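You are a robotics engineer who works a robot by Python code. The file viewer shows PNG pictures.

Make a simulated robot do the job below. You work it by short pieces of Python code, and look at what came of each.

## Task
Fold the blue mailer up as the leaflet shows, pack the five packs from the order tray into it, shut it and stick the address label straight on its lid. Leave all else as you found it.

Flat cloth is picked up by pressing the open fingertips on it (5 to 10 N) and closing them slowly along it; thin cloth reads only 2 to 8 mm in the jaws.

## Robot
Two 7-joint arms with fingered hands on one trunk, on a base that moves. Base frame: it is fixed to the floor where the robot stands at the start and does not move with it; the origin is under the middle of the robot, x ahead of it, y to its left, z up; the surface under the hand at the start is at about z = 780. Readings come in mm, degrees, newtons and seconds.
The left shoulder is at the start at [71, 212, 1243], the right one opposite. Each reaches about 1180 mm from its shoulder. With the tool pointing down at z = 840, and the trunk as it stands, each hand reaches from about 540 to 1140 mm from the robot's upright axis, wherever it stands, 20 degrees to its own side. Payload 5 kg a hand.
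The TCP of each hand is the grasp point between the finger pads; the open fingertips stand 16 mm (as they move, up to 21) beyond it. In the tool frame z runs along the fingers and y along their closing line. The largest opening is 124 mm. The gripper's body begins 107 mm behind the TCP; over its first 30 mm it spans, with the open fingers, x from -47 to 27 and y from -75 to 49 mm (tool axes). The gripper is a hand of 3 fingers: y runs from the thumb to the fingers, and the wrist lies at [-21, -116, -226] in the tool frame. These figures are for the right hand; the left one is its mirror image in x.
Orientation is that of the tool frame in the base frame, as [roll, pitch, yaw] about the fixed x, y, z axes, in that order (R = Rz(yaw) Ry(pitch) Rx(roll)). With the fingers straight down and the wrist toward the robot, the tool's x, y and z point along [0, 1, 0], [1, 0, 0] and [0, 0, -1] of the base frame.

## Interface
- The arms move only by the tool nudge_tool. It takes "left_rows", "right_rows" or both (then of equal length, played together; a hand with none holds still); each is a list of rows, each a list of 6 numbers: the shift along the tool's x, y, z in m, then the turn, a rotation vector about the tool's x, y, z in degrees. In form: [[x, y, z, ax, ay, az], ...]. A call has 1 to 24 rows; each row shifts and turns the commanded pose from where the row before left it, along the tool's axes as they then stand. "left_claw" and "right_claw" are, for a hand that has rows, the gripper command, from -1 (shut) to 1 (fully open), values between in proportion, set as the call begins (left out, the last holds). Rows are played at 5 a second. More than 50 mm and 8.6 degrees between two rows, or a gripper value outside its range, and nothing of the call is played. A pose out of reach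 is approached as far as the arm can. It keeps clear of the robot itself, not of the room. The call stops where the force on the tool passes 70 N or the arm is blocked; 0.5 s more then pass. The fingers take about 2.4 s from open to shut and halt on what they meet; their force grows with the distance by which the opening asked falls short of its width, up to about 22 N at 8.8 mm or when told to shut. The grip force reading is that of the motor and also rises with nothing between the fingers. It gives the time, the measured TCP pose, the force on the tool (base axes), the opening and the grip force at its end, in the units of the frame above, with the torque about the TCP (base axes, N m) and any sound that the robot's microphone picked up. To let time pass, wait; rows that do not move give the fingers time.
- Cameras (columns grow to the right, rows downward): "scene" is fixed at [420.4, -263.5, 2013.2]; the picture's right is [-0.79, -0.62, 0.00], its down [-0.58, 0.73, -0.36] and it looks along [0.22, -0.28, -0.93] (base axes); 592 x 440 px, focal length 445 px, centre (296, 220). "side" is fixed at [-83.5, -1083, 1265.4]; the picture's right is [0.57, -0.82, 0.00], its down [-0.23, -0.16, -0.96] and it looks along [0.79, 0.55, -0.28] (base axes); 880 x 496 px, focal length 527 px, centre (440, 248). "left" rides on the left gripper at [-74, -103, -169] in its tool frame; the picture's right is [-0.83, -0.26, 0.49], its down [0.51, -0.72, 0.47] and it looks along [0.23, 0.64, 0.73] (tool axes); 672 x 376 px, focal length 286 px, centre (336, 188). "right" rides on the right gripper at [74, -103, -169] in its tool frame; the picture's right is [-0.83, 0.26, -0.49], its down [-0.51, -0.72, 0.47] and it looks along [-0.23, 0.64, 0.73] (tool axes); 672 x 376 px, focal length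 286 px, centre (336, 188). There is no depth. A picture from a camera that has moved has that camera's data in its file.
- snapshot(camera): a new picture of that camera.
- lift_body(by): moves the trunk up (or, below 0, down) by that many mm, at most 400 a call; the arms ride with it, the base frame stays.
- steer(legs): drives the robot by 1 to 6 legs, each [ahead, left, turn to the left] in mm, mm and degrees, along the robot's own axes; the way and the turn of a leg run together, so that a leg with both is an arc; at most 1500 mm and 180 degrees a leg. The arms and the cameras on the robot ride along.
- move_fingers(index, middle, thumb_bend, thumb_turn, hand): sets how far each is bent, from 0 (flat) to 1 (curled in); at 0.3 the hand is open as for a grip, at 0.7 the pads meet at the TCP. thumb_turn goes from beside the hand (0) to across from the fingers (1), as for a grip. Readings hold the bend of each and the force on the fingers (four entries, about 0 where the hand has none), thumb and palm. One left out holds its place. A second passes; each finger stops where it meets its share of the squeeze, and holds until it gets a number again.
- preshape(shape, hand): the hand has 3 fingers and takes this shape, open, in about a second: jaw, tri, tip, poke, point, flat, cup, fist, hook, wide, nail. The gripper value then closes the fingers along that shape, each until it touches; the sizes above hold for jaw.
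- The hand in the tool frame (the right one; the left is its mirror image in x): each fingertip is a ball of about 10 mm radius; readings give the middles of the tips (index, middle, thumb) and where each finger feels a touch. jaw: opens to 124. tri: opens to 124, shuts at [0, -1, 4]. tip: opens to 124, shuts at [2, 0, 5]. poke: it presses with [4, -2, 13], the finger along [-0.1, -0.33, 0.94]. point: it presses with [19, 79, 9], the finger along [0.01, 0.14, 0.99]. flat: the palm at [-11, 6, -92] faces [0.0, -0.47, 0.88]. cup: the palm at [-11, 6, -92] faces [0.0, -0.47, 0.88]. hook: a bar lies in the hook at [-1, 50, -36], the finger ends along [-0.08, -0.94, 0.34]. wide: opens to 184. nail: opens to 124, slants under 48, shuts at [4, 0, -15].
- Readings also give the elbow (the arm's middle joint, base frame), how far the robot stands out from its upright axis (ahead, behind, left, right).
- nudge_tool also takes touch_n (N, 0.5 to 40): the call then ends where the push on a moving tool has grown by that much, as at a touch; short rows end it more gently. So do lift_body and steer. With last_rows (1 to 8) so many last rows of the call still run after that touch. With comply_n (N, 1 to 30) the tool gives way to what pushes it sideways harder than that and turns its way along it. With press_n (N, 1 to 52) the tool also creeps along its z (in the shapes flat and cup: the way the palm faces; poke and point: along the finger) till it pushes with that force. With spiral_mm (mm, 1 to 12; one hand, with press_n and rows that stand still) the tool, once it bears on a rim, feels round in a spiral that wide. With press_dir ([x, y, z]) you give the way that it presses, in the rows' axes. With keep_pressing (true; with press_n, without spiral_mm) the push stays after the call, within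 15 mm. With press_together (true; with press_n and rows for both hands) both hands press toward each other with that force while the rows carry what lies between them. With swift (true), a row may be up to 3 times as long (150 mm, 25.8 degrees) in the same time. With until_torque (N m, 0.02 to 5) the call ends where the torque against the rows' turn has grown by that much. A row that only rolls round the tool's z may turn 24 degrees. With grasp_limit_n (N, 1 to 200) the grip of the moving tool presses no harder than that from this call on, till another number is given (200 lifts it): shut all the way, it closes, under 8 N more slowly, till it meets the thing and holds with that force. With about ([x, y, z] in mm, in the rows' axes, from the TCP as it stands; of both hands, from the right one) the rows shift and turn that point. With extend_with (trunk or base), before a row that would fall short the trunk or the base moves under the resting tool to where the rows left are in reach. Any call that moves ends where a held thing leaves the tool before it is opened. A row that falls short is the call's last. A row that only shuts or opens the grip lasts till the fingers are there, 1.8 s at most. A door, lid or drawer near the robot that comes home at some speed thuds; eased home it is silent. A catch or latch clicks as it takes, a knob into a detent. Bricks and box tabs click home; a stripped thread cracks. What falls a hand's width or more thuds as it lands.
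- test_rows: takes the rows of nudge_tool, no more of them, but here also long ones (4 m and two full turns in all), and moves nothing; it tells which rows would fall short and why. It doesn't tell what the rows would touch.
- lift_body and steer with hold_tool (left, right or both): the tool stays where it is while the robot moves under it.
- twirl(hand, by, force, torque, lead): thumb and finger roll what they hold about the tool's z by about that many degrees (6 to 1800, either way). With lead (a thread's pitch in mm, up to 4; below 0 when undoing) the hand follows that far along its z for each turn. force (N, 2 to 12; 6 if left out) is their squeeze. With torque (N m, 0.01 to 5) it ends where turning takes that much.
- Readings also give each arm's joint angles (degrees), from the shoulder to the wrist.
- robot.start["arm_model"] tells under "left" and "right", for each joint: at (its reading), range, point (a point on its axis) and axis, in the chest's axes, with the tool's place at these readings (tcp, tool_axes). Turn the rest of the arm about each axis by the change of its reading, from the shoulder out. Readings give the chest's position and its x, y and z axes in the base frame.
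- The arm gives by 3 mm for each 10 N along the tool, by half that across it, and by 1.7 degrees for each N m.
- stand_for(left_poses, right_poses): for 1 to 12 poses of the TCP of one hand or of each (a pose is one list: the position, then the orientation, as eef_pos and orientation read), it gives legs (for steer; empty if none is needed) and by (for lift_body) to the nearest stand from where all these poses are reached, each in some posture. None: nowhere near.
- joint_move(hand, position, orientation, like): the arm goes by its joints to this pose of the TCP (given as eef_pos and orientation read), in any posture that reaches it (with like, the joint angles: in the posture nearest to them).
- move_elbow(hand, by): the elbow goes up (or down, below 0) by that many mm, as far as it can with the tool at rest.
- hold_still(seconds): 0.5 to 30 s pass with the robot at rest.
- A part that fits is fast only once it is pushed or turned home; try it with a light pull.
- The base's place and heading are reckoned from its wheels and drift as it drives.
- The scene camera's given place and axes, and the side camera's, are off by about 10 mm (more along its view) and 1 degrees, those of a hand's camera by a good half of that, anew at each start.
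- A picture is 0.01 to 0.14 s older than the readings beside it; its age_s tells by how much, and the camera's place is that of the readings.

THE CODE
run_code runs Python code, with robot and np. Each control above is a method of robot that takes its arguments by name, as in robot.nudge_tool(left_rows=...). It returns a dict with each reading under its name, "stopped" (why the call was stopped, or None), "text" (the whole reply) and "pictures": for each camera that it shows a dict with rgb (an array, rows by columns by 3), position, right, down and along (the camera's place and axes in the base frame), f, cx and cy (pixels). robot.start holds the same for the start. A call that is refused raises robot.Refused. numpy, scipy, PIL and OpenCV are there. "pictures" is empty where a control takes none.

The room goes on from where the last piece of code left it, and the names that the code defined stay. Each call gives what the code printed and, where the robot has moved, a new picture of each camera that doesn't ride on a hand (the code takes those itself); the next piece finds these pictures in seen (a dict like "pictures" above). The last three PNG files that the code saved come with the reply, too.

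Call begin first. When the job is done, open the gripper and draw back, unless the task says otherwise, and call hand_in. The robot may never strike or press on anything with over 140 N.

Request:
begin()

```text
The code runs in /workdir/runs/start0.
clock: 0.0
left_eef_pos: [834.9, -14.6, 1066.8]
left_orientation: [-180.0, -0.1, 90.0]
left_contact_force: [0.8, -0.2, -0.2]
left_torque: [0.0, 0.01, 0.0]
left_width: 123.7
left_grip_force: 0.1
left_shape: jaw
left_bend: [0.3, 0.3, 0.3, 0.97]
left_finger forces: [0.0, 0.0, 0.0, 0.0, 0.1, 0.1]
left_fingertips: [[-9.0, 71.5, 3.9], [15.8, 71.0, 4.8], [-0.6, -72.0, 2.1]]
left_joint angles: [84.5, 8.6, -35.7, 93.9, 19.3, -105.5, 37.4]
left_elbow: [487.4, 263.9, 1011.7]
right_eef_pos: [484.9, -542.9, 1070.5]
right_orientation: [-180.0, 0.1, 90.0]
right_contact_force: [0.0, 1.4, 0.3]
right_torque: [0.02, 0.0, 0.03]
right_width: 123.7
right_grip_force: 0.1
right_shape: jaw
right_bend: [0.3, 0.3, 0.3, 0.97]
right_finger forces: [0.1, 0.1, 0.1, 0.1, 0.1, 0.1]
right_fingertips: [[9.2, 71.3, 3.8], [-15.9, 71.9, 4.8], [-0.3, -71.8, 2.2]]
right_joint angles: [28.5, 146.7, -42.0, 128.6, 35.6, 5.4, 93.0]
right_elbow: [86.4, -496.2, 1632.4]
trunk travel left (down, up): [-437.0, 126.0]
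robot x, y, heading: [1.5, -0.2, -0.0]
stands out: [930.0, 260.0, 345.0, 633.0]
chest position: [52.9, 0.4, 1251.6]
chest axes: [[0.8919, 0.0, -0.4522], [0.0, 1.0, 0.0], [0.4522, 0.0, 0.8919]]
at 0 s; pictures: scene, side
```

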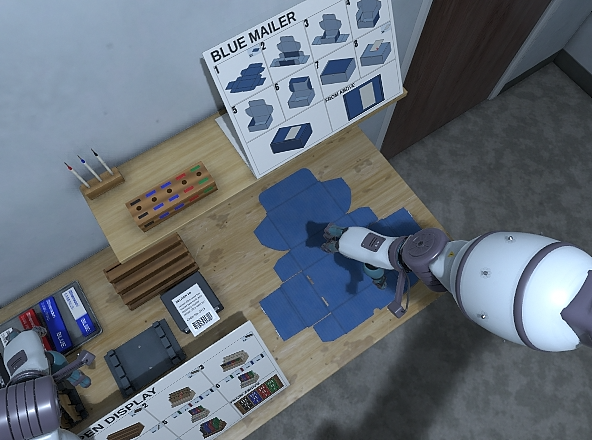

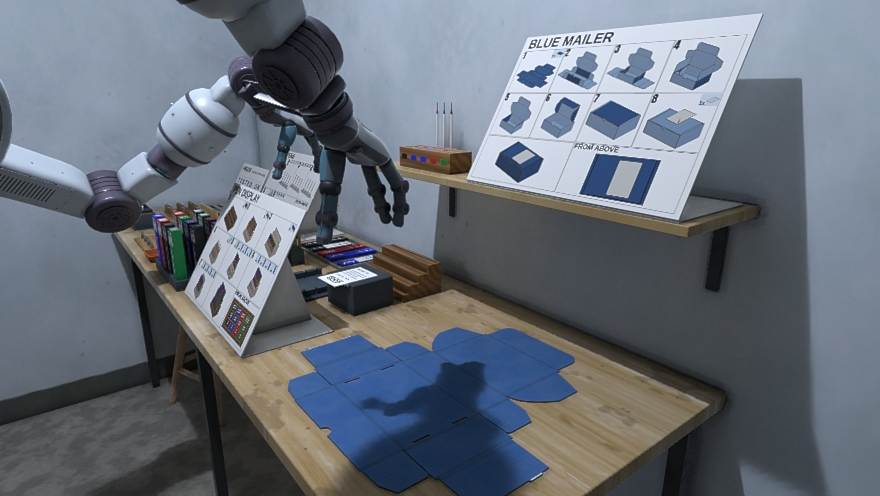

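```python
import numpy as np, json, cv2
from PIL import Image
s=robot.start
print(s.keys())
print(json.dumps(s['arm_model'],default=lambda o:o.tolist() if hasattr(o,'tolist') else str(o)))
def save(p,name,scale=1,crop=None):
    im=Image.fromarray(p['rgb'] if isinstance(p,dict) else p)
    if crop: im=im.crop(crop)
    if scale!=1: im=im.resize((int(im.width*scale),int(im.height*scale)),Image.LANCZOS)
    im.save(name)
r=robot.snapshot(camera='left'); print(r.keys()); pl=r['pictures']['left']; print({k:v for k,v in pl.items() if k!='rgb'})
save(pl,'l.png',2)
r=robot.snapshot(camera='right'); pr=r['pictures']['right']; save(pr,'r.png',2)
save(s['pictures']['side'],'leaf.png',4,(460,0,780,230))
```

```text
dict_keys(['stopped', 'text', 'clock', 'left_eef_pos', 'left_orientation', 'left_contact_force', 'left_torque', 'left_width', 'left_grip_force', 'left_shape', 'left_bend', 'left_finger forces', 'left_fingertips', 'left_joint angles', 'left_elbow', 'right_eef_pos', 'right_orientation', 'right_contact_force', 'right_torque', 'right_width', 'right_grip_force', 'right_shape', 'right_bend', 'right_finger forces', 'right_fingertips', 'right_joint angles', 'right_elbow', 'trunk travel left (down, up)', 'robot x, y, heading', 'stands out', 'chest position', 'chest axes', 'pictures', 'arm_model'])
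{"left": {"at": [84.51, 8.56, -35.69, 93.9, 19.31, -105.53, 37.44], "range": [[-66.0, 170.0], [-23.0, 147.0], [-147.0, 147.0], [2.0, 144.0], [-164.0, 164.0], [-115.0, 115.0], [-172.0, 172.0]], "point": [[20.0, 127.9, 0.0], [20.0, 211.7, 0.0], [161.3, 233.1, -13.6], [496.8, 262.2, -16.5], [546.1, 183.3, 95.8], [575.1, 7.5, 337.5], [624.5, 7.5, 313.2]], "axis": [[0.0, -1.0, 0.0], [0.0956, 0.0, 0.9954], [-0.9843, -0.1488, 0.0945], [0.0645, -0.8031, -0.5923], [-0.0966, 0.5857, -0.8047], [-0.2675, -0.7941, -0.5458], [-0.8979, -0.0002, 0.4403]], "slides": [false, false, false, false, false, false, false], "tcp": [780.4, -13.9, 188.7], "tool_axes": [[-0.0002, 1.0, -0.0001], [0.892, 0.0002, 0.4521], [0.4521, 0.0001, -0.892]]}, "right": {"at": [28.45, 146.68, -41.96, 128.56, 35.63, 5.43, 92.97], "range": [[-66.0, 170.0], [-23.0, 147.0], [-147.0, 147.0], [2.0, 144.0], [-164.0, 164.0], [-115.0, 115.0], [-172.0, 172.0]], "point": [[20.0, -128.0, 0.0], [20.0, -211.7, 0.0], [-37.1, -290.6, 105.4], [-140.7, -494.6, 352.6], [-6.7, -535.9, 312.7], [262.4, -564.2, 182.5], [311.8, -564.2, 158.3]], "axis": [[0.0, -1.0, 0.0], [-0.8792, 0.0, -0.4764], [-0.3981, -0.5494, 0.7347], [0.3932, 0.6213, 0.6777], [0.8962, -0.0944, -0.4335], [0.4393, 0.0519, 0.8969], [0.8981, 0.0, -0.4399]], "slides": [false, false, false, false, false, false, false], "tcp": [467.7, -542.9, 33.8], "tool_axes": [[0.0, 1.0, 0.0], [0.8918, 0.0, 0.4525], [0.4525, 0.0, -0.8918]]}}
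dict_keys(['stopped', 'text', 'taken', 'pictures'])
{'position': array([ 731.4,  -87. , 1235. ]), 'right': array([-0.2604, -0.8312, -0.4913]), 'down': array([-0.7227,  0.5052, -0.4717]), 'along': array([ 0.6402,  0.2322, -0.7323]), 'f': 285.8, 'cx': 336.0, 'cy': 188.0, 'age_s': 0.043}
at 0 s; pictures: l.png, r.png, leaf.png
```

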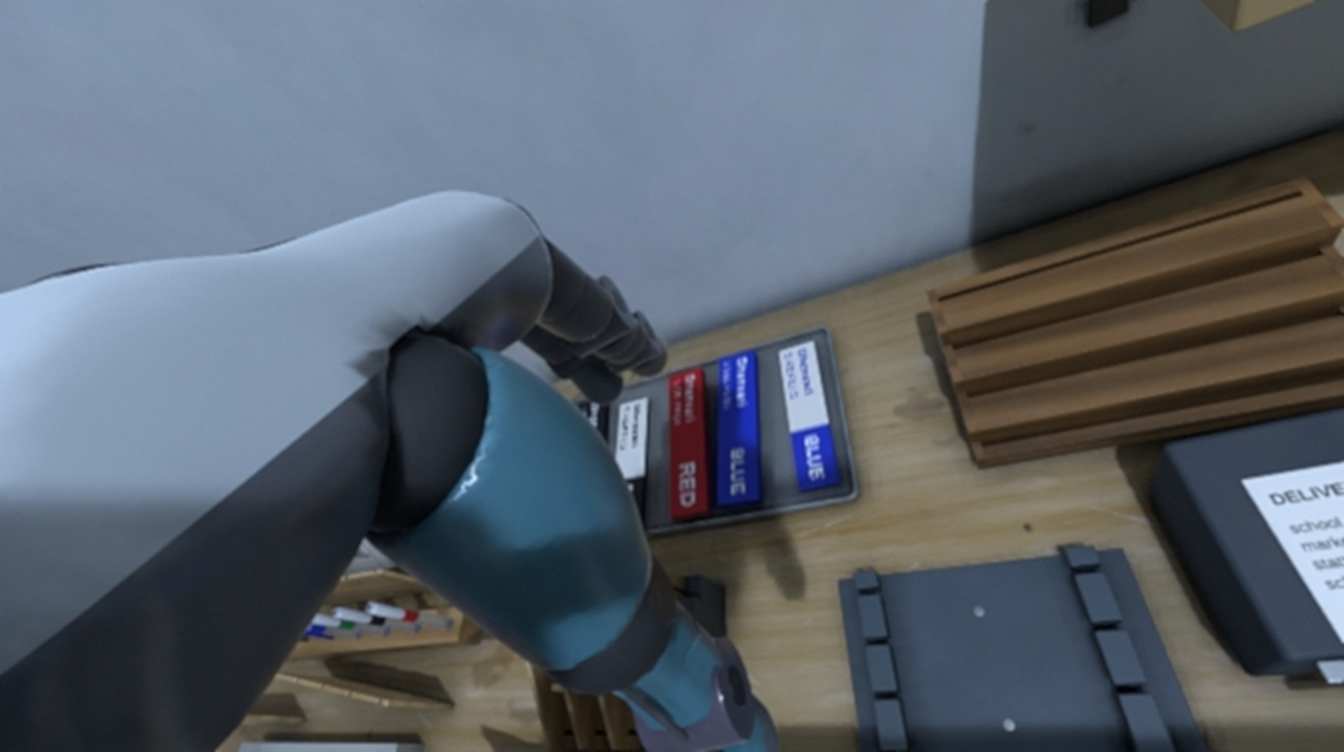

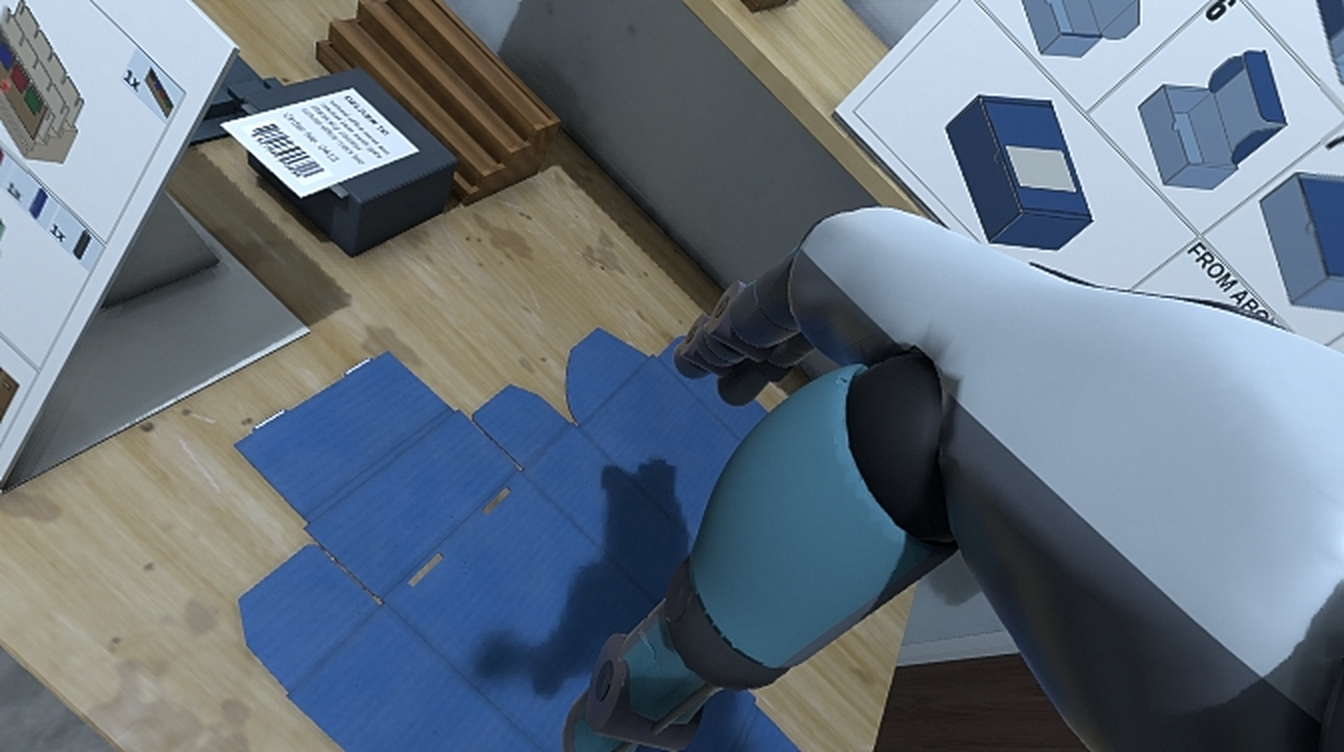

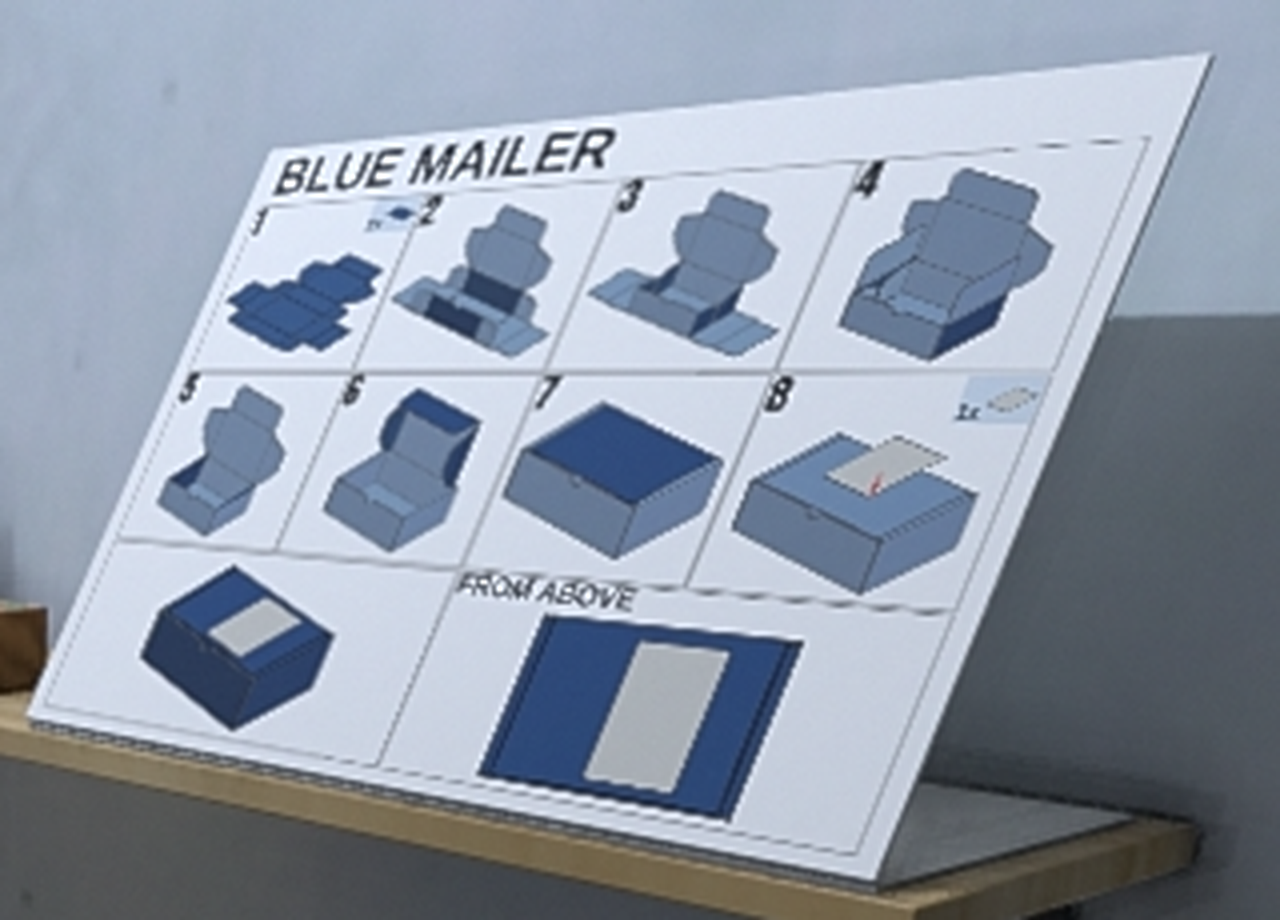

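```python
from scipy.spatial.transform import Rotation as Rot
from PIL import ImageDraw
import time
np.set_printoptions(precision=1,suppress=True,linewidth=150)
def ray(p,u,v):
    d=np.array(p['along'])+np.array(p['right'])*(u-p['cx'])/p['f']+np.array(p['down'])*(v-p['cy'])/p['f']
    return np.array(p['position'],float),d/np.linalg.norm(d)
def bp(p,u,v,z=780):
    o,d=ray(p,u,v); return o+d*(z-o[2])/d[2]
def proj(p,X):
    X=np.asarray(X,float)-p['position']
    z=X@np.array(p['along'])
    return np.stack([p['cx']+p['f']*(X@np.array(p['right']))/z,p['cy']+p['f']*(X@np.array(p['down']))/z],-1)
def tri(obs):
    A=np.zeros((3,3));b=np.zeros(3)
    for p,u,v in obs:
        o,d=ray(p,u,v);M=np.eye(3)-np.outer(d,d);A+=M;b+=M@o
    X=np.linalg.solve(A,b)
    return X,[np.round(proj(p,X)-[u,v],1) for p,u,v in obs]
def ortho(p,x0,x1,y0,y1,z=780,s=1.5,grid=50,name=None):
    # up = +x, left = +y
    W=int((y1-y0)*s);H=int((x1-x0)*s)
    yy,xx=np.meshgrid(y1-np.arange(W)/s,x1-np.arange(H)/s)
    P=np.stack([xx,yy,np.full_like(xx,z)],-1)
    uv=proj(p,P).astype(np.float32)
    im=cv2.remap(p['rgb'],uv[...,0],uv[...,1],cv2.INTER_CUBIC)
    im=Image.fromarray(im);d=ImageDraw.Draw(im,'RGBA')
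    if grid:
        for x in range(int(np.ceil(x0/grid)*grid),int(x1),grid):
            d.line([(0,(x1-x)*s),(W,(x1-x)*s)],fill=(255,255,0,70));d.text((2,(x1-x)*s),str(x),fill=(255,0,0,255))
        for y in range(int(np.ceil(y0/grid)*grid),int(y1),grid):
            d.line([((y1-y)*s,0),((y1-y)*s,H)],fill=(255,255,0,70));d.text(((y1-y)*s+2,2),str(y),fill=(255,0,0,255))
    if name: im.save(name)
    return im
P0=s['pictures']
ortho(P0['scene'],250,1150,-1000,300,s=1.1,name='o1.png')
ortho(P0['side'],250,1100,-1000,-200,s=1.3,name='o2.png')
ortho(pr,250,1100,-1000,-200,s=1.3,name='o3.png')
```

```text
at 0 s; pictures: o1.png, o2.png, o3.png
```

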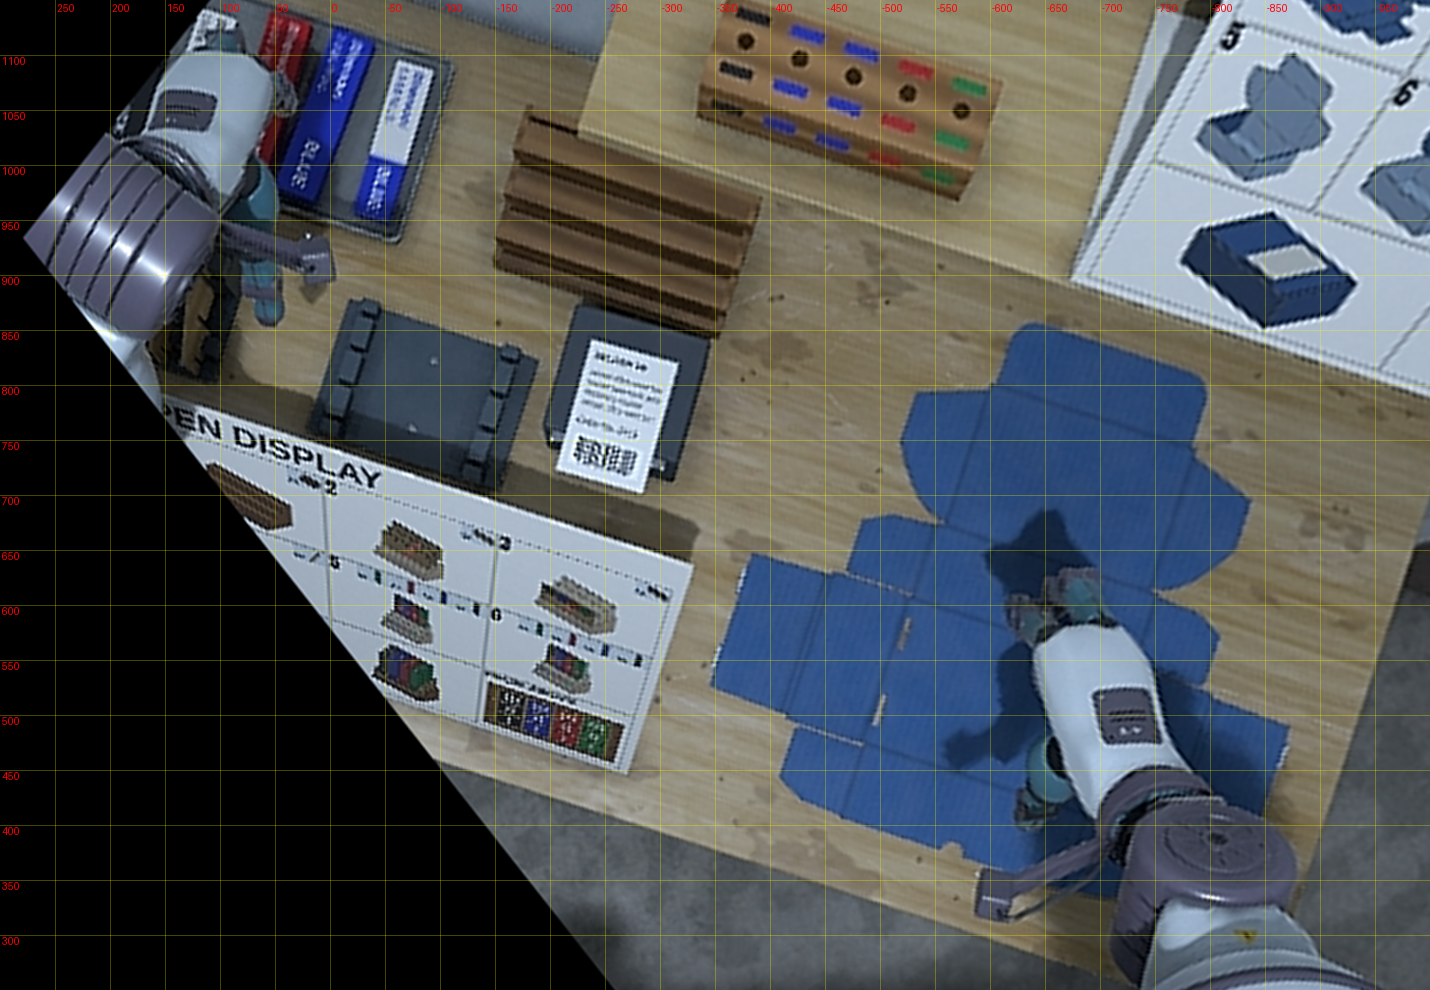

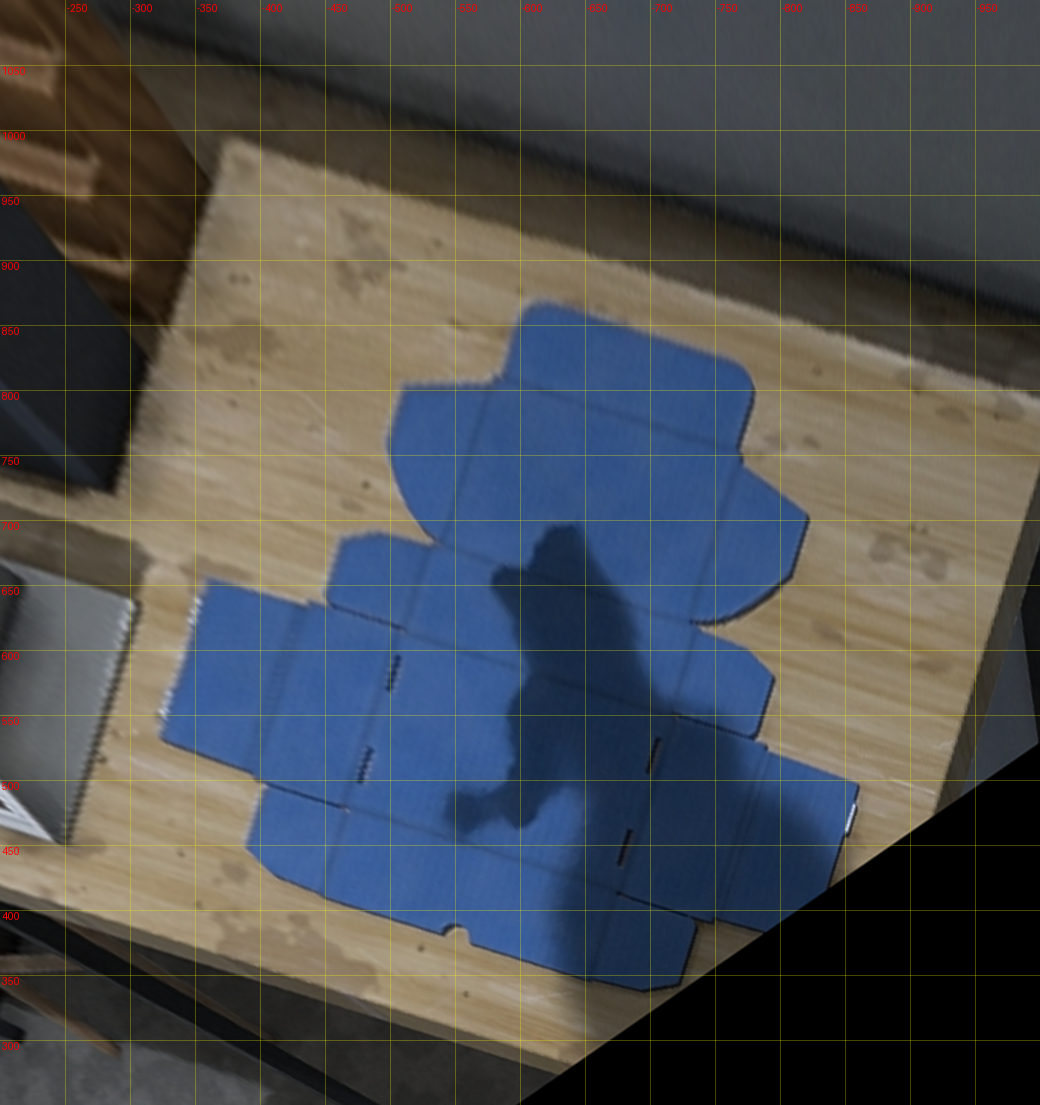

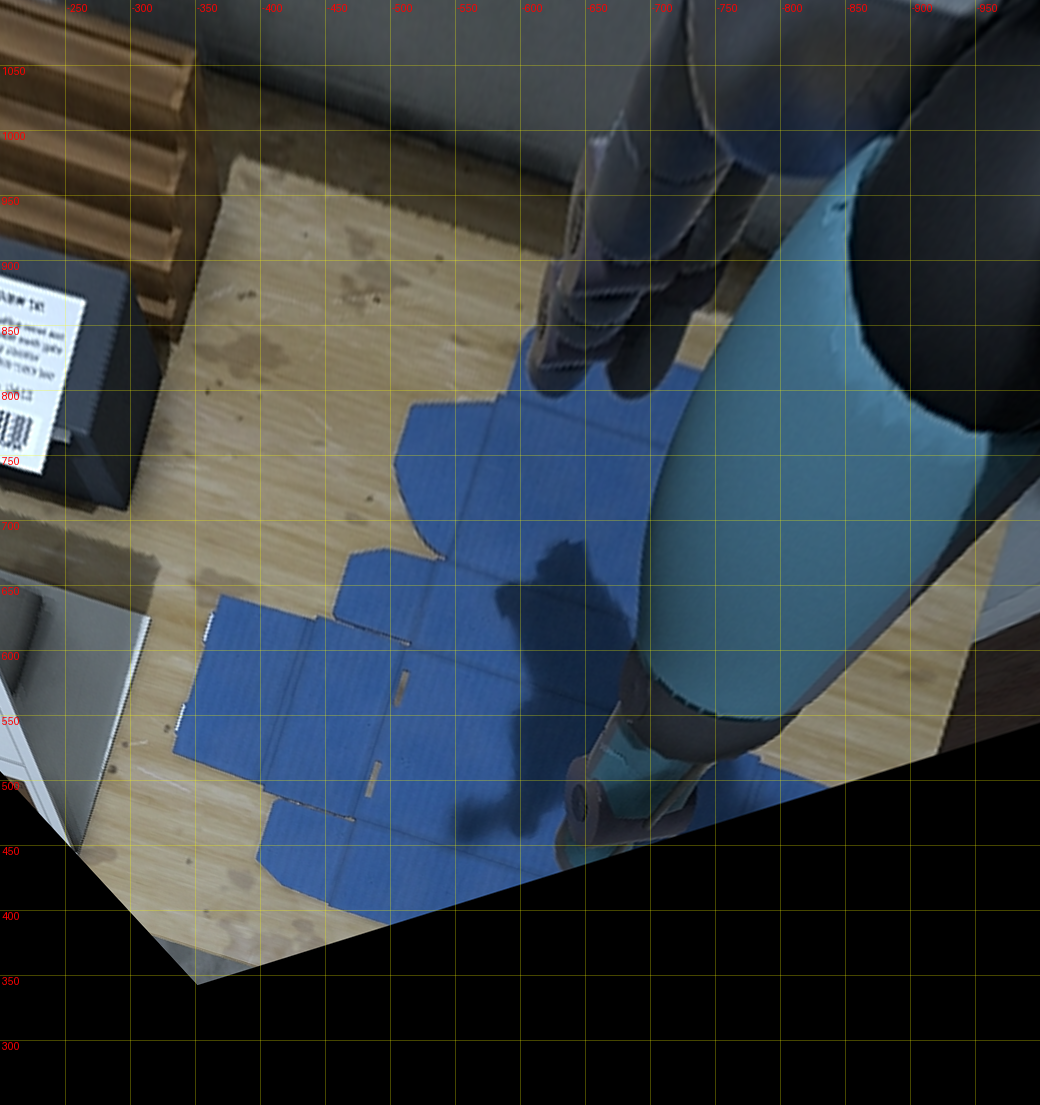

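```python
save(P0['scene'],'a.png',2.5)
save(P0['side'],'b.png',3,(100,100,480,380))
sc,sd=P0['scene'],P0['side']
for n,a,b in [('shelf FR',(407,92),(688,226)),('mailer leaflet BL',(257,179),(467,180)),('mailer leaflet BR',(403,93),(680,220)),('mailer leaflet TL',(203,53),(528,37)),('pen leaflet TR',(249,321),(316,209)),('pen leaflet BR',(289,384),(241,357))]:
    print(n,tri([(sc,*a),(sd,*b)]))
```

```text
shelf FR (array([ 631.7, -972.6, 1106.2]), [array([-0.2,  0.6]), array([ 1.1, -0.7])])
mailer leaflet BL (array([ 765.6, -559.9, 1111.3]), [array([-0.,  1.]), array([ 1.1, -0.6])])
mailer leaflet BR (array([ 636.8, -961. , 1111.1]), [array([-0.1,  0.3]), array([ 0.6, -0.4])])
mailer leaflet TL (array([ 904.2, -606.5, 1373.2]), [array([-0.2,  1.3]), array([ 1. , -0.8])])
pen leaflet TR (array([ 592.1, -317.6, 1053.7]), [array([-0.6, -3.2]), array([-3.5,  0.8])])
pen leaflet BR (array([ 443.8, -266.3,  790.8]), [array([0.5, 1.7]), array([ 2.4, -0.5])])
at 0 s; pictures: a.png, b.png
```

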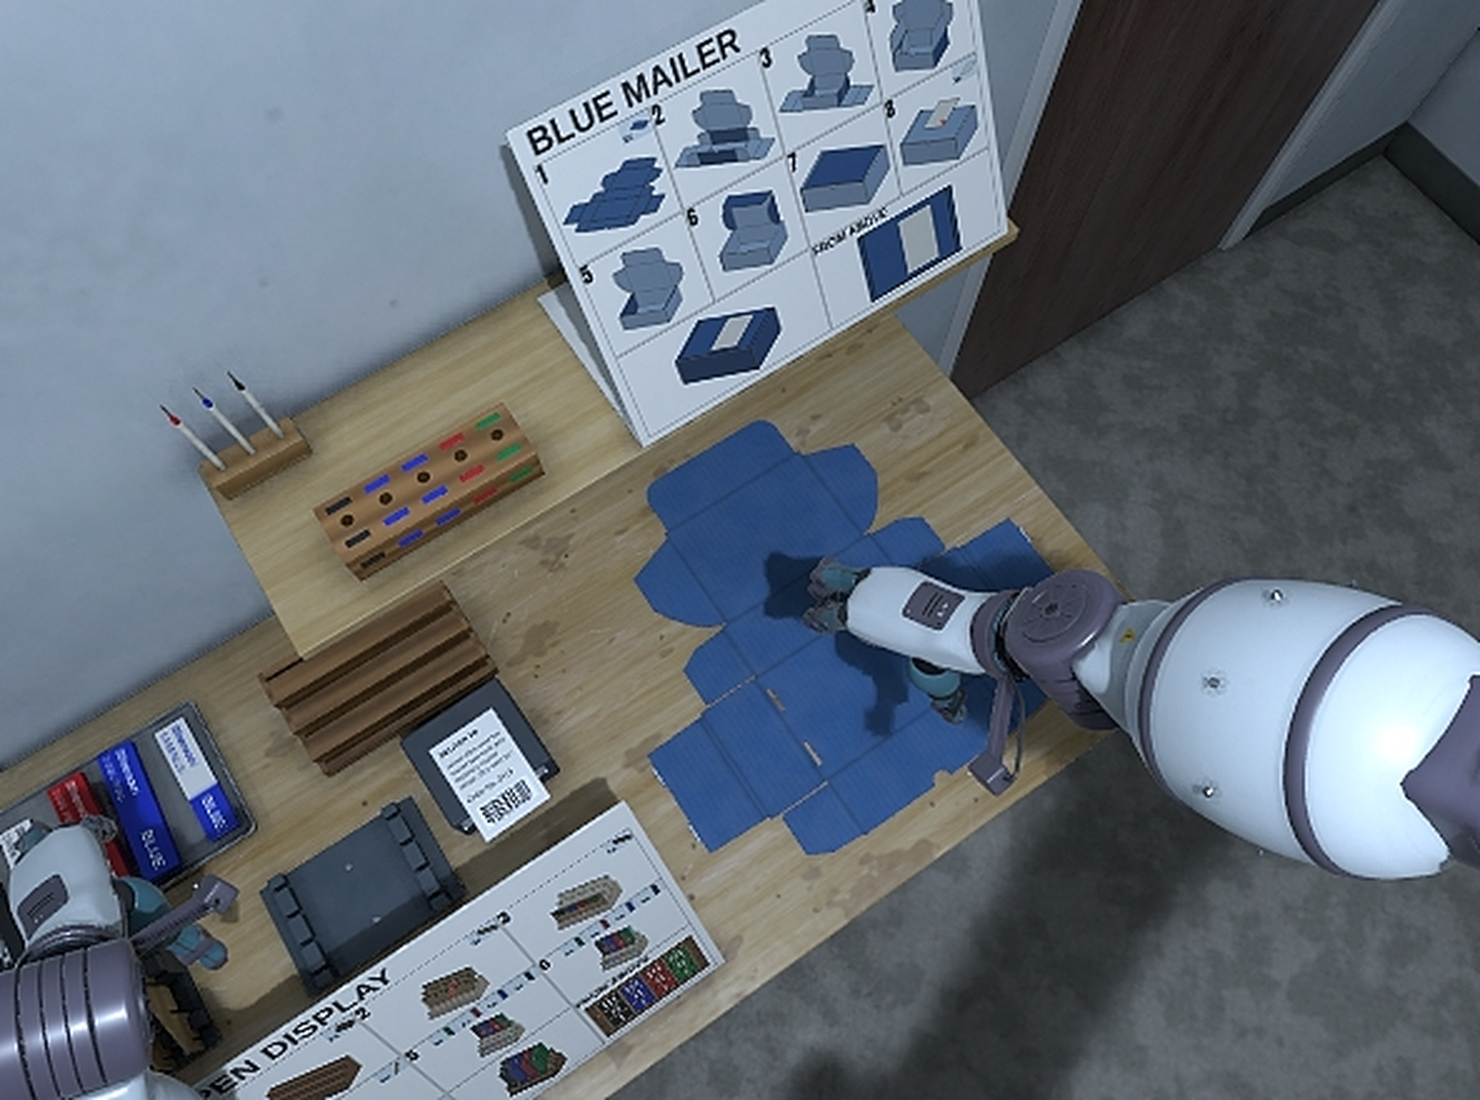

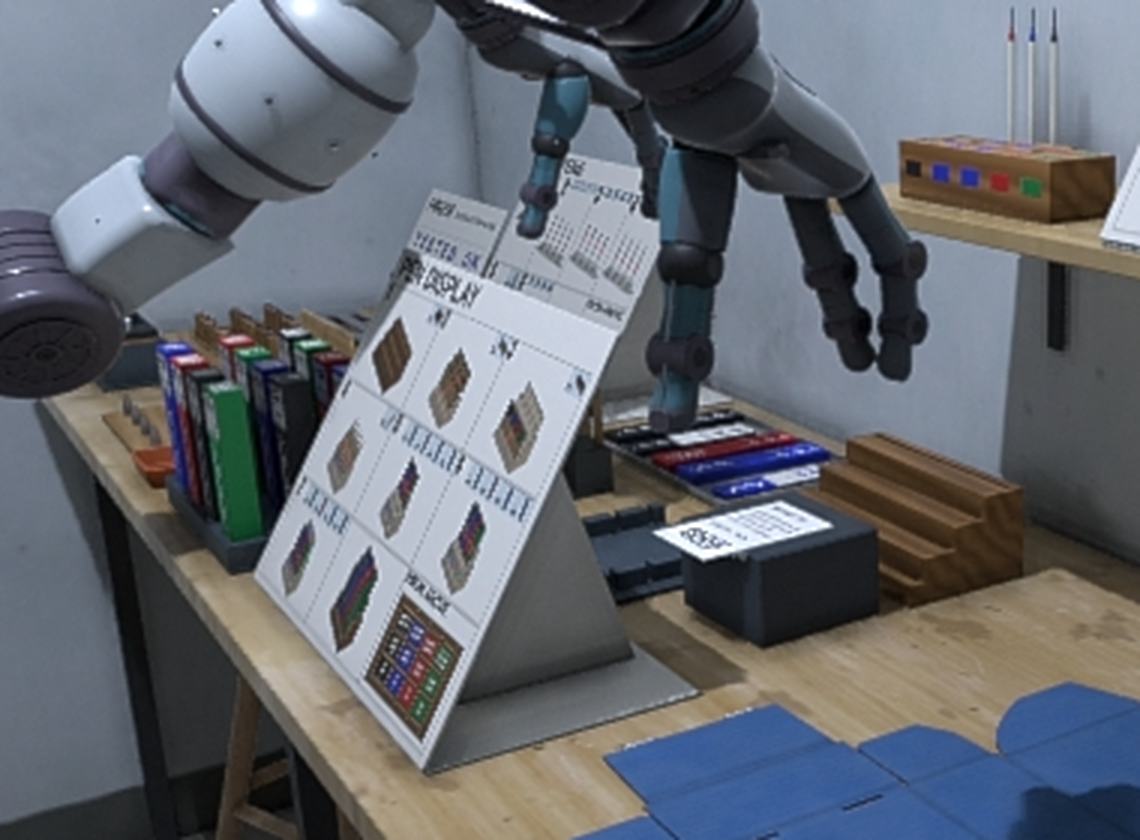

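```python
lib=r'''
import numpy as np
from scipy.spatial.transform import Rotation as Rot
TH=np.radians(-17.0)
RT=Rot.from_euler('z',TH).as_matrix()   # table frame -> base frame
def T2B(p): return RT@np.asarray(p,float)
def B2T(p): return RT.T@np.asarray(p,float)
def rz(a): return Rot.from_euler('z',a,degrees=True).as_matrix()
def ry(a): return Rot.from_euler('y',a,degrees=True).as_matrix()
def rx(a): return Rot.from_euler('x',a,degrees=True).as_matrix()
RD=np.array([[0,1,0],[1,0,0],[0,0,-1.]])
G={'S':robot.start}
def upd(r):
    if 'left_eef_pos' in r: G['S']=r
    return r
def pose(h,r=None):
    r=r or G['S']
    return B2T(r[h+'_eef_pos']),RT.T@Rot.from_euler('xyz',r[h+'_orientation'],degrees=True).as_matrix()
def tips(h,r=None):
    r=r or G['S']
    p,R=pose(h,r); return p+np.array(r[h+'_fingertips'])@R.T
def force(h,r=None):
    r=r or G['S']; return B2T(r[h+'_contact_force'])
def bpose(p,R): return list(map(float,T2B(p)))+list(map(float,Rot.from_matrix(RT@R).as_euler('xyz',degrees=True)))
def st(hs=('left','right'),r=None):
    r=r or G['S']
    if isinstance(hs,str): hs=[hs]
    if r.get('stopped'): print('STOPPED:',r['stopped'])
    for h in hs:
        p,R=pose(h,r)
        print(h[0].upper(),'p',p,'y',np.round(R[:,1],2).tolist(),'z',np.round(R[:,2],2).tolist(),'F',force(h,r),'w',r[h+'_width'],'g',r[h+'_grip_force'],'ff',r[h+'_finger forces'],'elb',B2T(r[h+'_elbow']).round(),'q',np.round(r[h+'_joint angles']).astype(int).tolist())
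    for k in r:
        if 'sound' in k or 'heard' in k: print('SOUND',k,r[k])
def interp(a,b,t):
    w=Rot.from_matrix(a[1].T@b[1]).as_rotvec()
    return a[0]+(b[0]-a[0])*t, a[1]@Rot.from_rotvec(w*t).as_matrix()
def nseg(a,b,step,astep):
    ang=np.degrees(Rot.from_matrix(a[1].T@b[1]).magnitude())
    return max(1,int(np.ceil(np.linalg.norm(b[0]-a[0])/step-1e-6)),int(np.ceil(ang/astep-1e-6)))
def row(a,b):
    return list(map(float,a[1].T@(b[0]-a[0])/1000))+list(map(float,np.degrees(Rot.from_matrix(a[1].T@b[1]).as_rotvec())))
def norm_wp(cur,wps):
    if isinstance(wps,tuple): wps=[wps]
    out=[];c=cur
    for w in wps:
        c=(c[0] if w[0] is None else np.asarray(w[0],float), c[1] if w[1] is None else np.asarray(w[1],float)); out.append(c)
    return out
def plan(left=None,right=None,step=40,astep=7):
    W={h:w for h,w in (('left',left),('right',right)) if w is not None}
    cur={h:pose(h) for h in W}
    W={h:norm_wp(cur[h],w) for h,w in W.items()}
    n=max(len(w) for w in W.values())
    for h in W: W[h]+= [W[h][-1]]*(n-len(W[h]))
    seq={h:[cur[h]] for h in W}
    for i in range(n):
        k=max(nseg(seq[h][-1],W[h][i],step,astep) for h in W)
        for h in W:
            a=seq[h][-1]; seq[h]+=[interp(a,W[h][i],(j+1)/k) for j in range(k)]
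    return seq
def rows_of(seq): return {h+'_rows':[row(q[i],q[i+1]) for i in range(len(q)-1)] for h,q in seq.items()}
def test(left=None,right=None,step=40,astep=7,show=True):
    W={h:w for h,w in (('left',left),('right',right)) if w is not None}
    r=robot.test_rows(**rows_of(plan(left,right,step=2000,astep=170)))
    if show: print(r['text'])
    return r
def go(left=None,right=None,step=40,astep=7,show=True,**kw):
    seq=plan(left,right,step,astep); rows=rows_of(seq)
    n=len(next(iter(rows.values())))
    for i in range(0,n,24):
        r=upd(robot.nudge_tool(**{k:v[i:i+24] for k,v in rows.items()},**kw))
        extra(r)
        if r['stopped']: break
    for h in seq:
        p,R=pose(h); e=np.linalg.norm(p-seq[h][-1][0]); ea=np.degrees(Rot.from_matrix(R.T@seq[h][-1][1]).magnitude())
        if (e>3 or ea>2) and not r['stopped']: print('  off target',h,round(e,1),round(ea,1))
    if show: st(list(seq))
    elif r['stopped']: print('STOPPED:',r['stopped'])
    return r
KNOWN=('clock','left_','right_','trunk travel','robot x','stands out','chest ')
def extra(r):
    for l in r['text'].split('\n'):
        if l.strip() and not l.startswith(KNOWN): print('   >>',l[:400])
def camT(p):
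    q=dict(p)
    for k in ('position','right','down','along'): q[k]=B2T(p[k])
    return q
def snap(c): return camT(robot.snapshot(camera=c)['pictures'][c])
'''
open('lib.py','w').write(lib); exec(lib)
st()
pL,RL=pose('left');pR,RR=pose('right')
test(left=[(pL+[0,0,120],None),([640,200,1230],None)],right=[(pR+[0,0,100],None),([640,-330,1230],None)])
```

```text
L p [ 802.7  230.1 1066.8] y [0.96, 0.29, -0.0] z [-0.0, 0.0, -1.0] F [ 0.8  0.  -0.2] w 123.7 g 0.1 ff [0.0, 0.0, 0.0, 0.0, 0.1, 0.1] elb [ 389.  395. 1012.] q [84, 9, -36, 94, 19, -106, 37]
R p [ 622.4 -377.4 1070.5] y [0.96, 0.29, -0.0] z [0.0, -0.0, -1.0] F [-0.4  1.3  0.3] w 123.7 g 0.1 ff [0.1, 0.1, 0.1, 0.1, 0.1, 0.1] elb [ 228. -449. 1632.] q [28, 147, -42, 129, 36, 5, 93]
every row is in reach
left fingertips at the last pose, as now bent (base frame): [[741.0, -4.0, 1227.0], [741.0, 21.0, 1226.0], [598.0, 5.0, 1229.0]]
right fingertips at the last pose, as now bent (base frame): [[587.0, -494.0, 1226.0], [588.0, -519.0, 1225.0], [444.0, -503.0, 1228.0]]
at 0 s; pictures: scene, side
```

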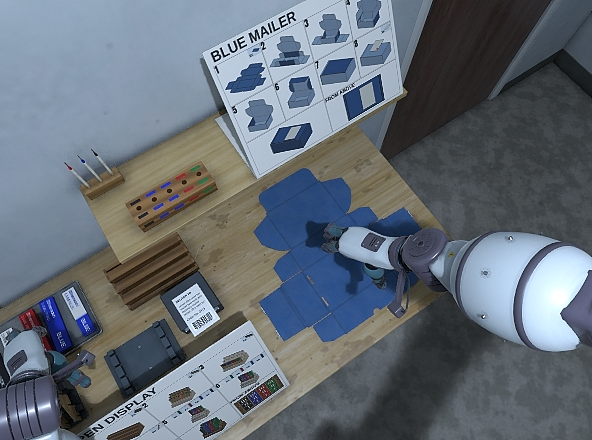

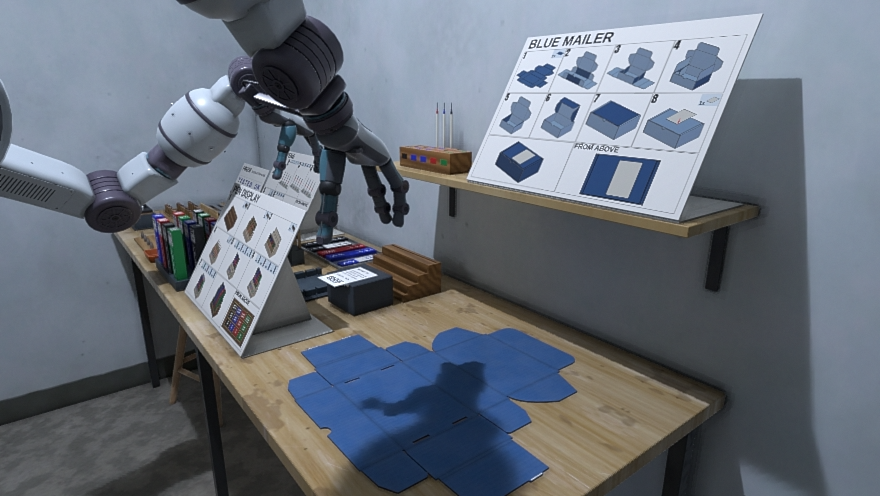

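```python
lib2=r'''
from scipy.optimize import least_squares
AM=robot.start['arm_model']
def chest(r=None):
    r=r or G['S']
    return B2T(r['chest position']), RT.T@np.array(r['chest axes']).T
def fk(h,q,ch=None):
    m=AM[h]; cp,cR=ch or chest()
    R=np.eye(3);t=np.zeros(3);pts=[]
    for i in range(7):
        a=np.array(m['axis'][i]);a=a/np.linalg.norm(a);p=np.array(m['point'][i])
        pts.append(R@p+t)
        Ri=Rot.from_rotvec(a*np.radians(q[i]-m['at'][i])).as_matrix()
        t=R@(p-Ri@p)+t; R=R@Ri
    tp=R@np.array(m['tcp'])+t; tR=R@np.array(m['tool_axes']).T
    return cp+cR@tp,cR@tR,np.array([cp+cR@x for x in pts])
def ik(h,p,R,q0,ch=None,wq=0.02):
    rg=np.array(AM[h]['range']); q0=np.clip(q0,rg[:,0]+3.1,rg[:,1]-3.1)
    def f(q):
        a,b,_=fk(h,q,ch)
        return np.r_[a-p,Rot.from_matrix(b.T@R).as_rotvec()*300,(q-q0)*wq]
    s=least_squares(f,q0,bounds=(rg[:,0]+3,rg[:,1]-3))
    return s.x,np.linalg.norm(s.fun[:6])
def iks(h,p,R,n=20,ch=None):
    rg=np.array(AM[h]['range']);out=[];rs=np.random.RandomState(0)
    for i in range(n):
        q,e=ik(h,np.array(p,float),R,rs.uniform(rg[:,0],rg[:,1]),ch,0.005)
        if e<2: out.append((np.minimum(q-rg[:,0],rg[:,1]-q).min(),q,fk(h,q,ch)[2][3]))
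    return sorted(out,key=lambda x:-x[0])
'''
open('lib2.py','w').write(lib2); exec(lib2)
go(left=[(pL+[0,0,120],None),([660,200,1230],None)],right=[(pR+[0,0,100],None),([640,-330,1230],None)])
for h in ('left','right'):
    a,b,c=fk(h,G['S'][h+'_joint angles']);print(a,pose(h)[0]);print(c)
print(G['S']['text'])
```

```text
>> left joints allow a turn about the tool's z of: [220.0, -130.0]
   >> right joints allow a turn about the tool's z of: [0.0, -360.0]
  off target right 3.2 1.2
L p [ 660.6  199.5 1229.5] y [0.96, 0.29, 0.0] z [0.0, 0.0, -1.0] F [ 0.3  1.  -0.8] w 123.6 g 0.0 ff [0.1, 0.1, 0.1, 0.0, 0.1, 0.0] elb [ 365.  541. 1264.] q [117, 29, -63, 111, 62, -107, 71]
R p [ 641.7 -332.7 1229.6] y [0.95, 0.31, 0.0] z [-0.0, 0.01, -1.0] F [ 0.7 -0.9 -0.8] w 123.7 g 0.0 ff [0.0, 0.0, 0.1, 0.0, 0.0, 0.0] elb [ 138. -468. 1625.] q [43, 147, -29, 123, -36, 27, 172]
[ 660.5  200.4 1230.2] [ 660.6  199.5 1229.5]
[[  30.8  142.6 1244.6]
 [   6.3  222.8 1244.6]
 [ 106.5  325.5 1245.5]
 [ 363.2  542.8 1264.1]
 [ 442.5  439.4 1329.6]
 [ 543.6  186.4 1455.9]
 [ 575.2  196.2 1411.8]]
[ 642.1 -333.2 1230.6] [ 641.7 -332.7 1229.6]
[[ 105.6 -102.1 1244.5]
 [ 130.1 -182.1 1244.5]
 [ 122.1 -267.1 1359.9]
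 [ 138.9 -469.2 1628.8]
 [ 278.9 -458.  1589.8]
 [ 539.2 -391.3 1455.8]
 [ 570.6 -380.7 1411.9]]
clock: 2.5
left_eef_pos: [690.1, -2.4, 1229.5]
left_orientation: [179.9, -0.1, 90.0]
left_contact_force: [0.6, 0.9, -0.8]
left_torque: [-0.02, -0.01, -0.01]
left_width: 123.6
left_grip_force: 0.0
left_shape: jaw
left_bend: [0.3, 0.3, 0.3, 0.97]
left_finger forces: [0.1, 0.1, 0.1, 0.0, 0.1, 0.0]
left_fingertips: [[-9.0, 71.5, 3.9], [15.3, 71.9, 5.0], [-0.6, -72.0, 2.1]]
left_joint angles: [117.3, 28.7, -63.2, 111.4, 62.1, -107.0, 70.9]
left_elbow: [507.1, 410.9, 1263.5]
right_eef_pos: [516.4, -505.8, 1229.6]
right_orientation: [179.9, -0.6, 91.0]
right_contact_force: [0.4, -1.1, -0.8]
right_torque: [0.01, 0.02, -0.01]
right_width: 123.7
right_grip_force: 0.0
right_shape: jaw
right_bend: [0.3, 0.3, 0.3, 0.97]
right_finger forces: [0.0, 0.0, 0.1, 0.0, 0.0, 0.0]
right_fingertips: [[9.2, 71.3, 3.8], [-15.9, 71.9, 4.8], [-0.3, -71.8, 2.2]]
right_joint angles: [42.6, 146.7, -28.6, 122.6, -35.7, 26.7, 172.2]
right_elbow: [-5.3, -488.1, 1625.0]
left joints allow a turn about the tool's z of: [220.0, -130.0]
right joints allow a turn about the tool's z of: [0.0, -360.0]
trunk travel left (down, up): [-437.0, 126.0]
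robot x, y, heading: [1.5, -0.2, -0.0]
stands out: [786.0, 260.0, 500.0, 609.0]
chest position: [53.3, -0.5, 1253.6]
chest axes: [[0.892, 0.0001, -0.452], [0.0, 1.0, 0.0002], [0.452, -0.0001, 0.892]]
at 2 s; pictures: scene, side
```

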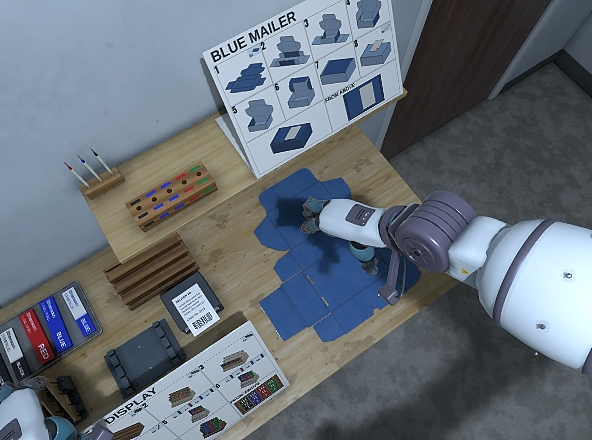

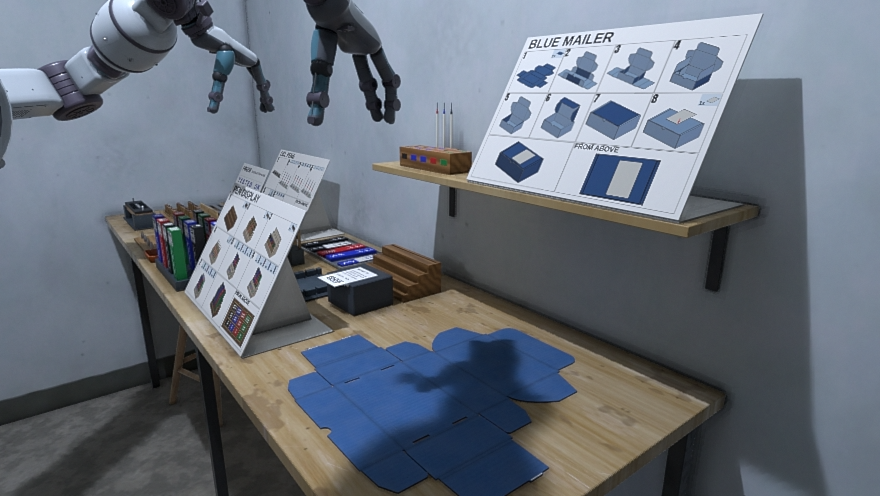

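```python
ortho(camT(seen['scene']),-800,1500,-1800,500,z=0,s=0.45,grid=200,name='a.png')
for h,p in (('left',[650,-330,900]),('right',[650,-550,900])):
    ch=(np.array([-120+53,-440,1253.]),np.array(G['S']['chest axes']).T)
    for m,q,e in iks(h,p,RD,12,ch)[:8]: print(h,round(m),q.round(),e.round())
```

```text
left 25 [  95.   43.  -77.  108. -139.   77. -114.] [ 304.   70. 1114.]
left 22 [ 66.  26. -36. 108.  23. -93.  40.] [251. -34. 924.]
left 19 [ 62.  20. -28. 108.  16. -96.  32.] [237. -81. 888.]
left 18 [  81.   38.  -58.  108. -146.   84. -124.] [ 283.   43. 1029.]
left 16 [ 56.   5. -14. 108.   2. -99.  15.] [ 212. -199.  842.]
left 16 [ 54.  -7.  -4. 108.  -8. -98.   2.] [ 198. -291.  838.]
left 3 [  63.   23.  -32.  108. -161.   95. -145.] [242. -61. 902.]
left 3 [ 54. -20.   6. 108. -18. -95. -12.] [ 189. -388.  859.]
right 25 [  95.   43.  -77.  108. -139.   77. -114.] [ 304. -949. 1114.]
right 22 [ 66.  26. -36. 108.  23. -93.  40.] [ 251. -846.  924.]
right 19 [ 62.  20. -28. 108.  16. -96.  32.] [ 237. -798.  888.]
right 18 [  81.   38.  -58.  108. -146.   84. -124.] [ 283. -923. 1029.]
right 16 [ 56.   4. -14. 108.   2. -99.  15.] [ 212. -681.  842.]
right 16 [ 54.  -7.  -4. 108.  -8. -98.   2.] [ 198. -589.  838.]
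right 3 [ 54. -20.   6. 108. -19. -95. -12.] [ 189. -492.  859.]
right 3 [  63.   23.  -32.  108. -161.   95. -145.] [ 243. -819.  902.]
at 2 s; pictures: a.png
```

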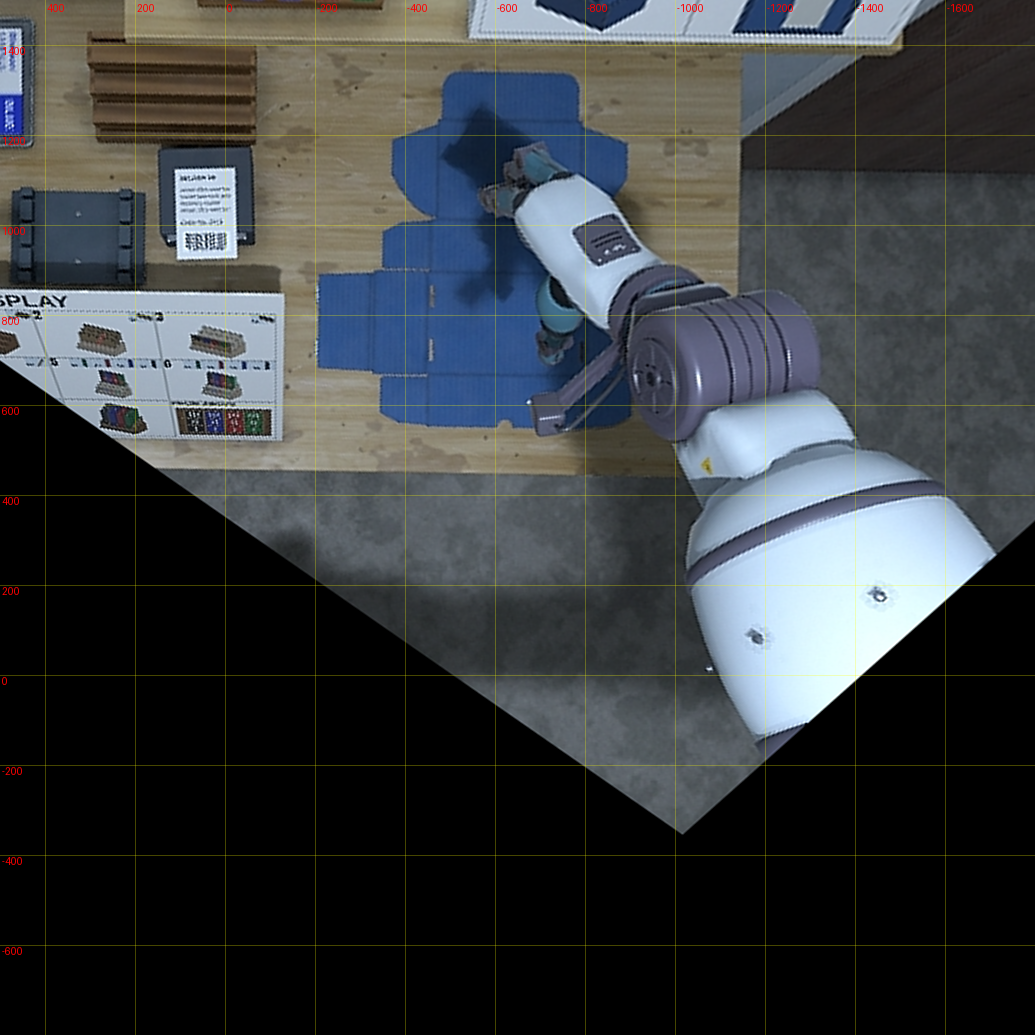

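```python
r=upd(robot.steer(legs=[[-90,27,0],[0,0,-17],[0,-450,0]])); extra(r); st()
print(r['robot x, y, heading'],B2T(list(r['robot x, y, heading'][:2])+[0]))
```

```text
L p [ 597.4 -448.1 1231.4] y [1.0, 0.01, -0.0] z [-0.0, -0.0, -1.0] F [ 0.6 -0.8  1. ] w 123.7 g 0.0 ff [0.0, 0.0, 0.0, 0.0, 0.0, 0.0] elb [ 412.  -37. 1262.] q [117, 29, -63, 111, 62, -107, 71]
R p [ 426.4 -953.6 1230.2] y [1.0, 0.02, -0.0] z [-0.0, 0.01, -1.0] F [-0.1 -0.8  1. ] w 123.8 g 0.1 ff [0.0, 0.1, 0.0, 0.0, 0.1, 0.1] elb [ -90. -938. 1628.] q [42, 147, -29, 123, -36, 27, 172]
[-219.0, -402.9, -16.7] [ -91.6 -449.3    0. ]
at 9 s; pictures: scene, side
```

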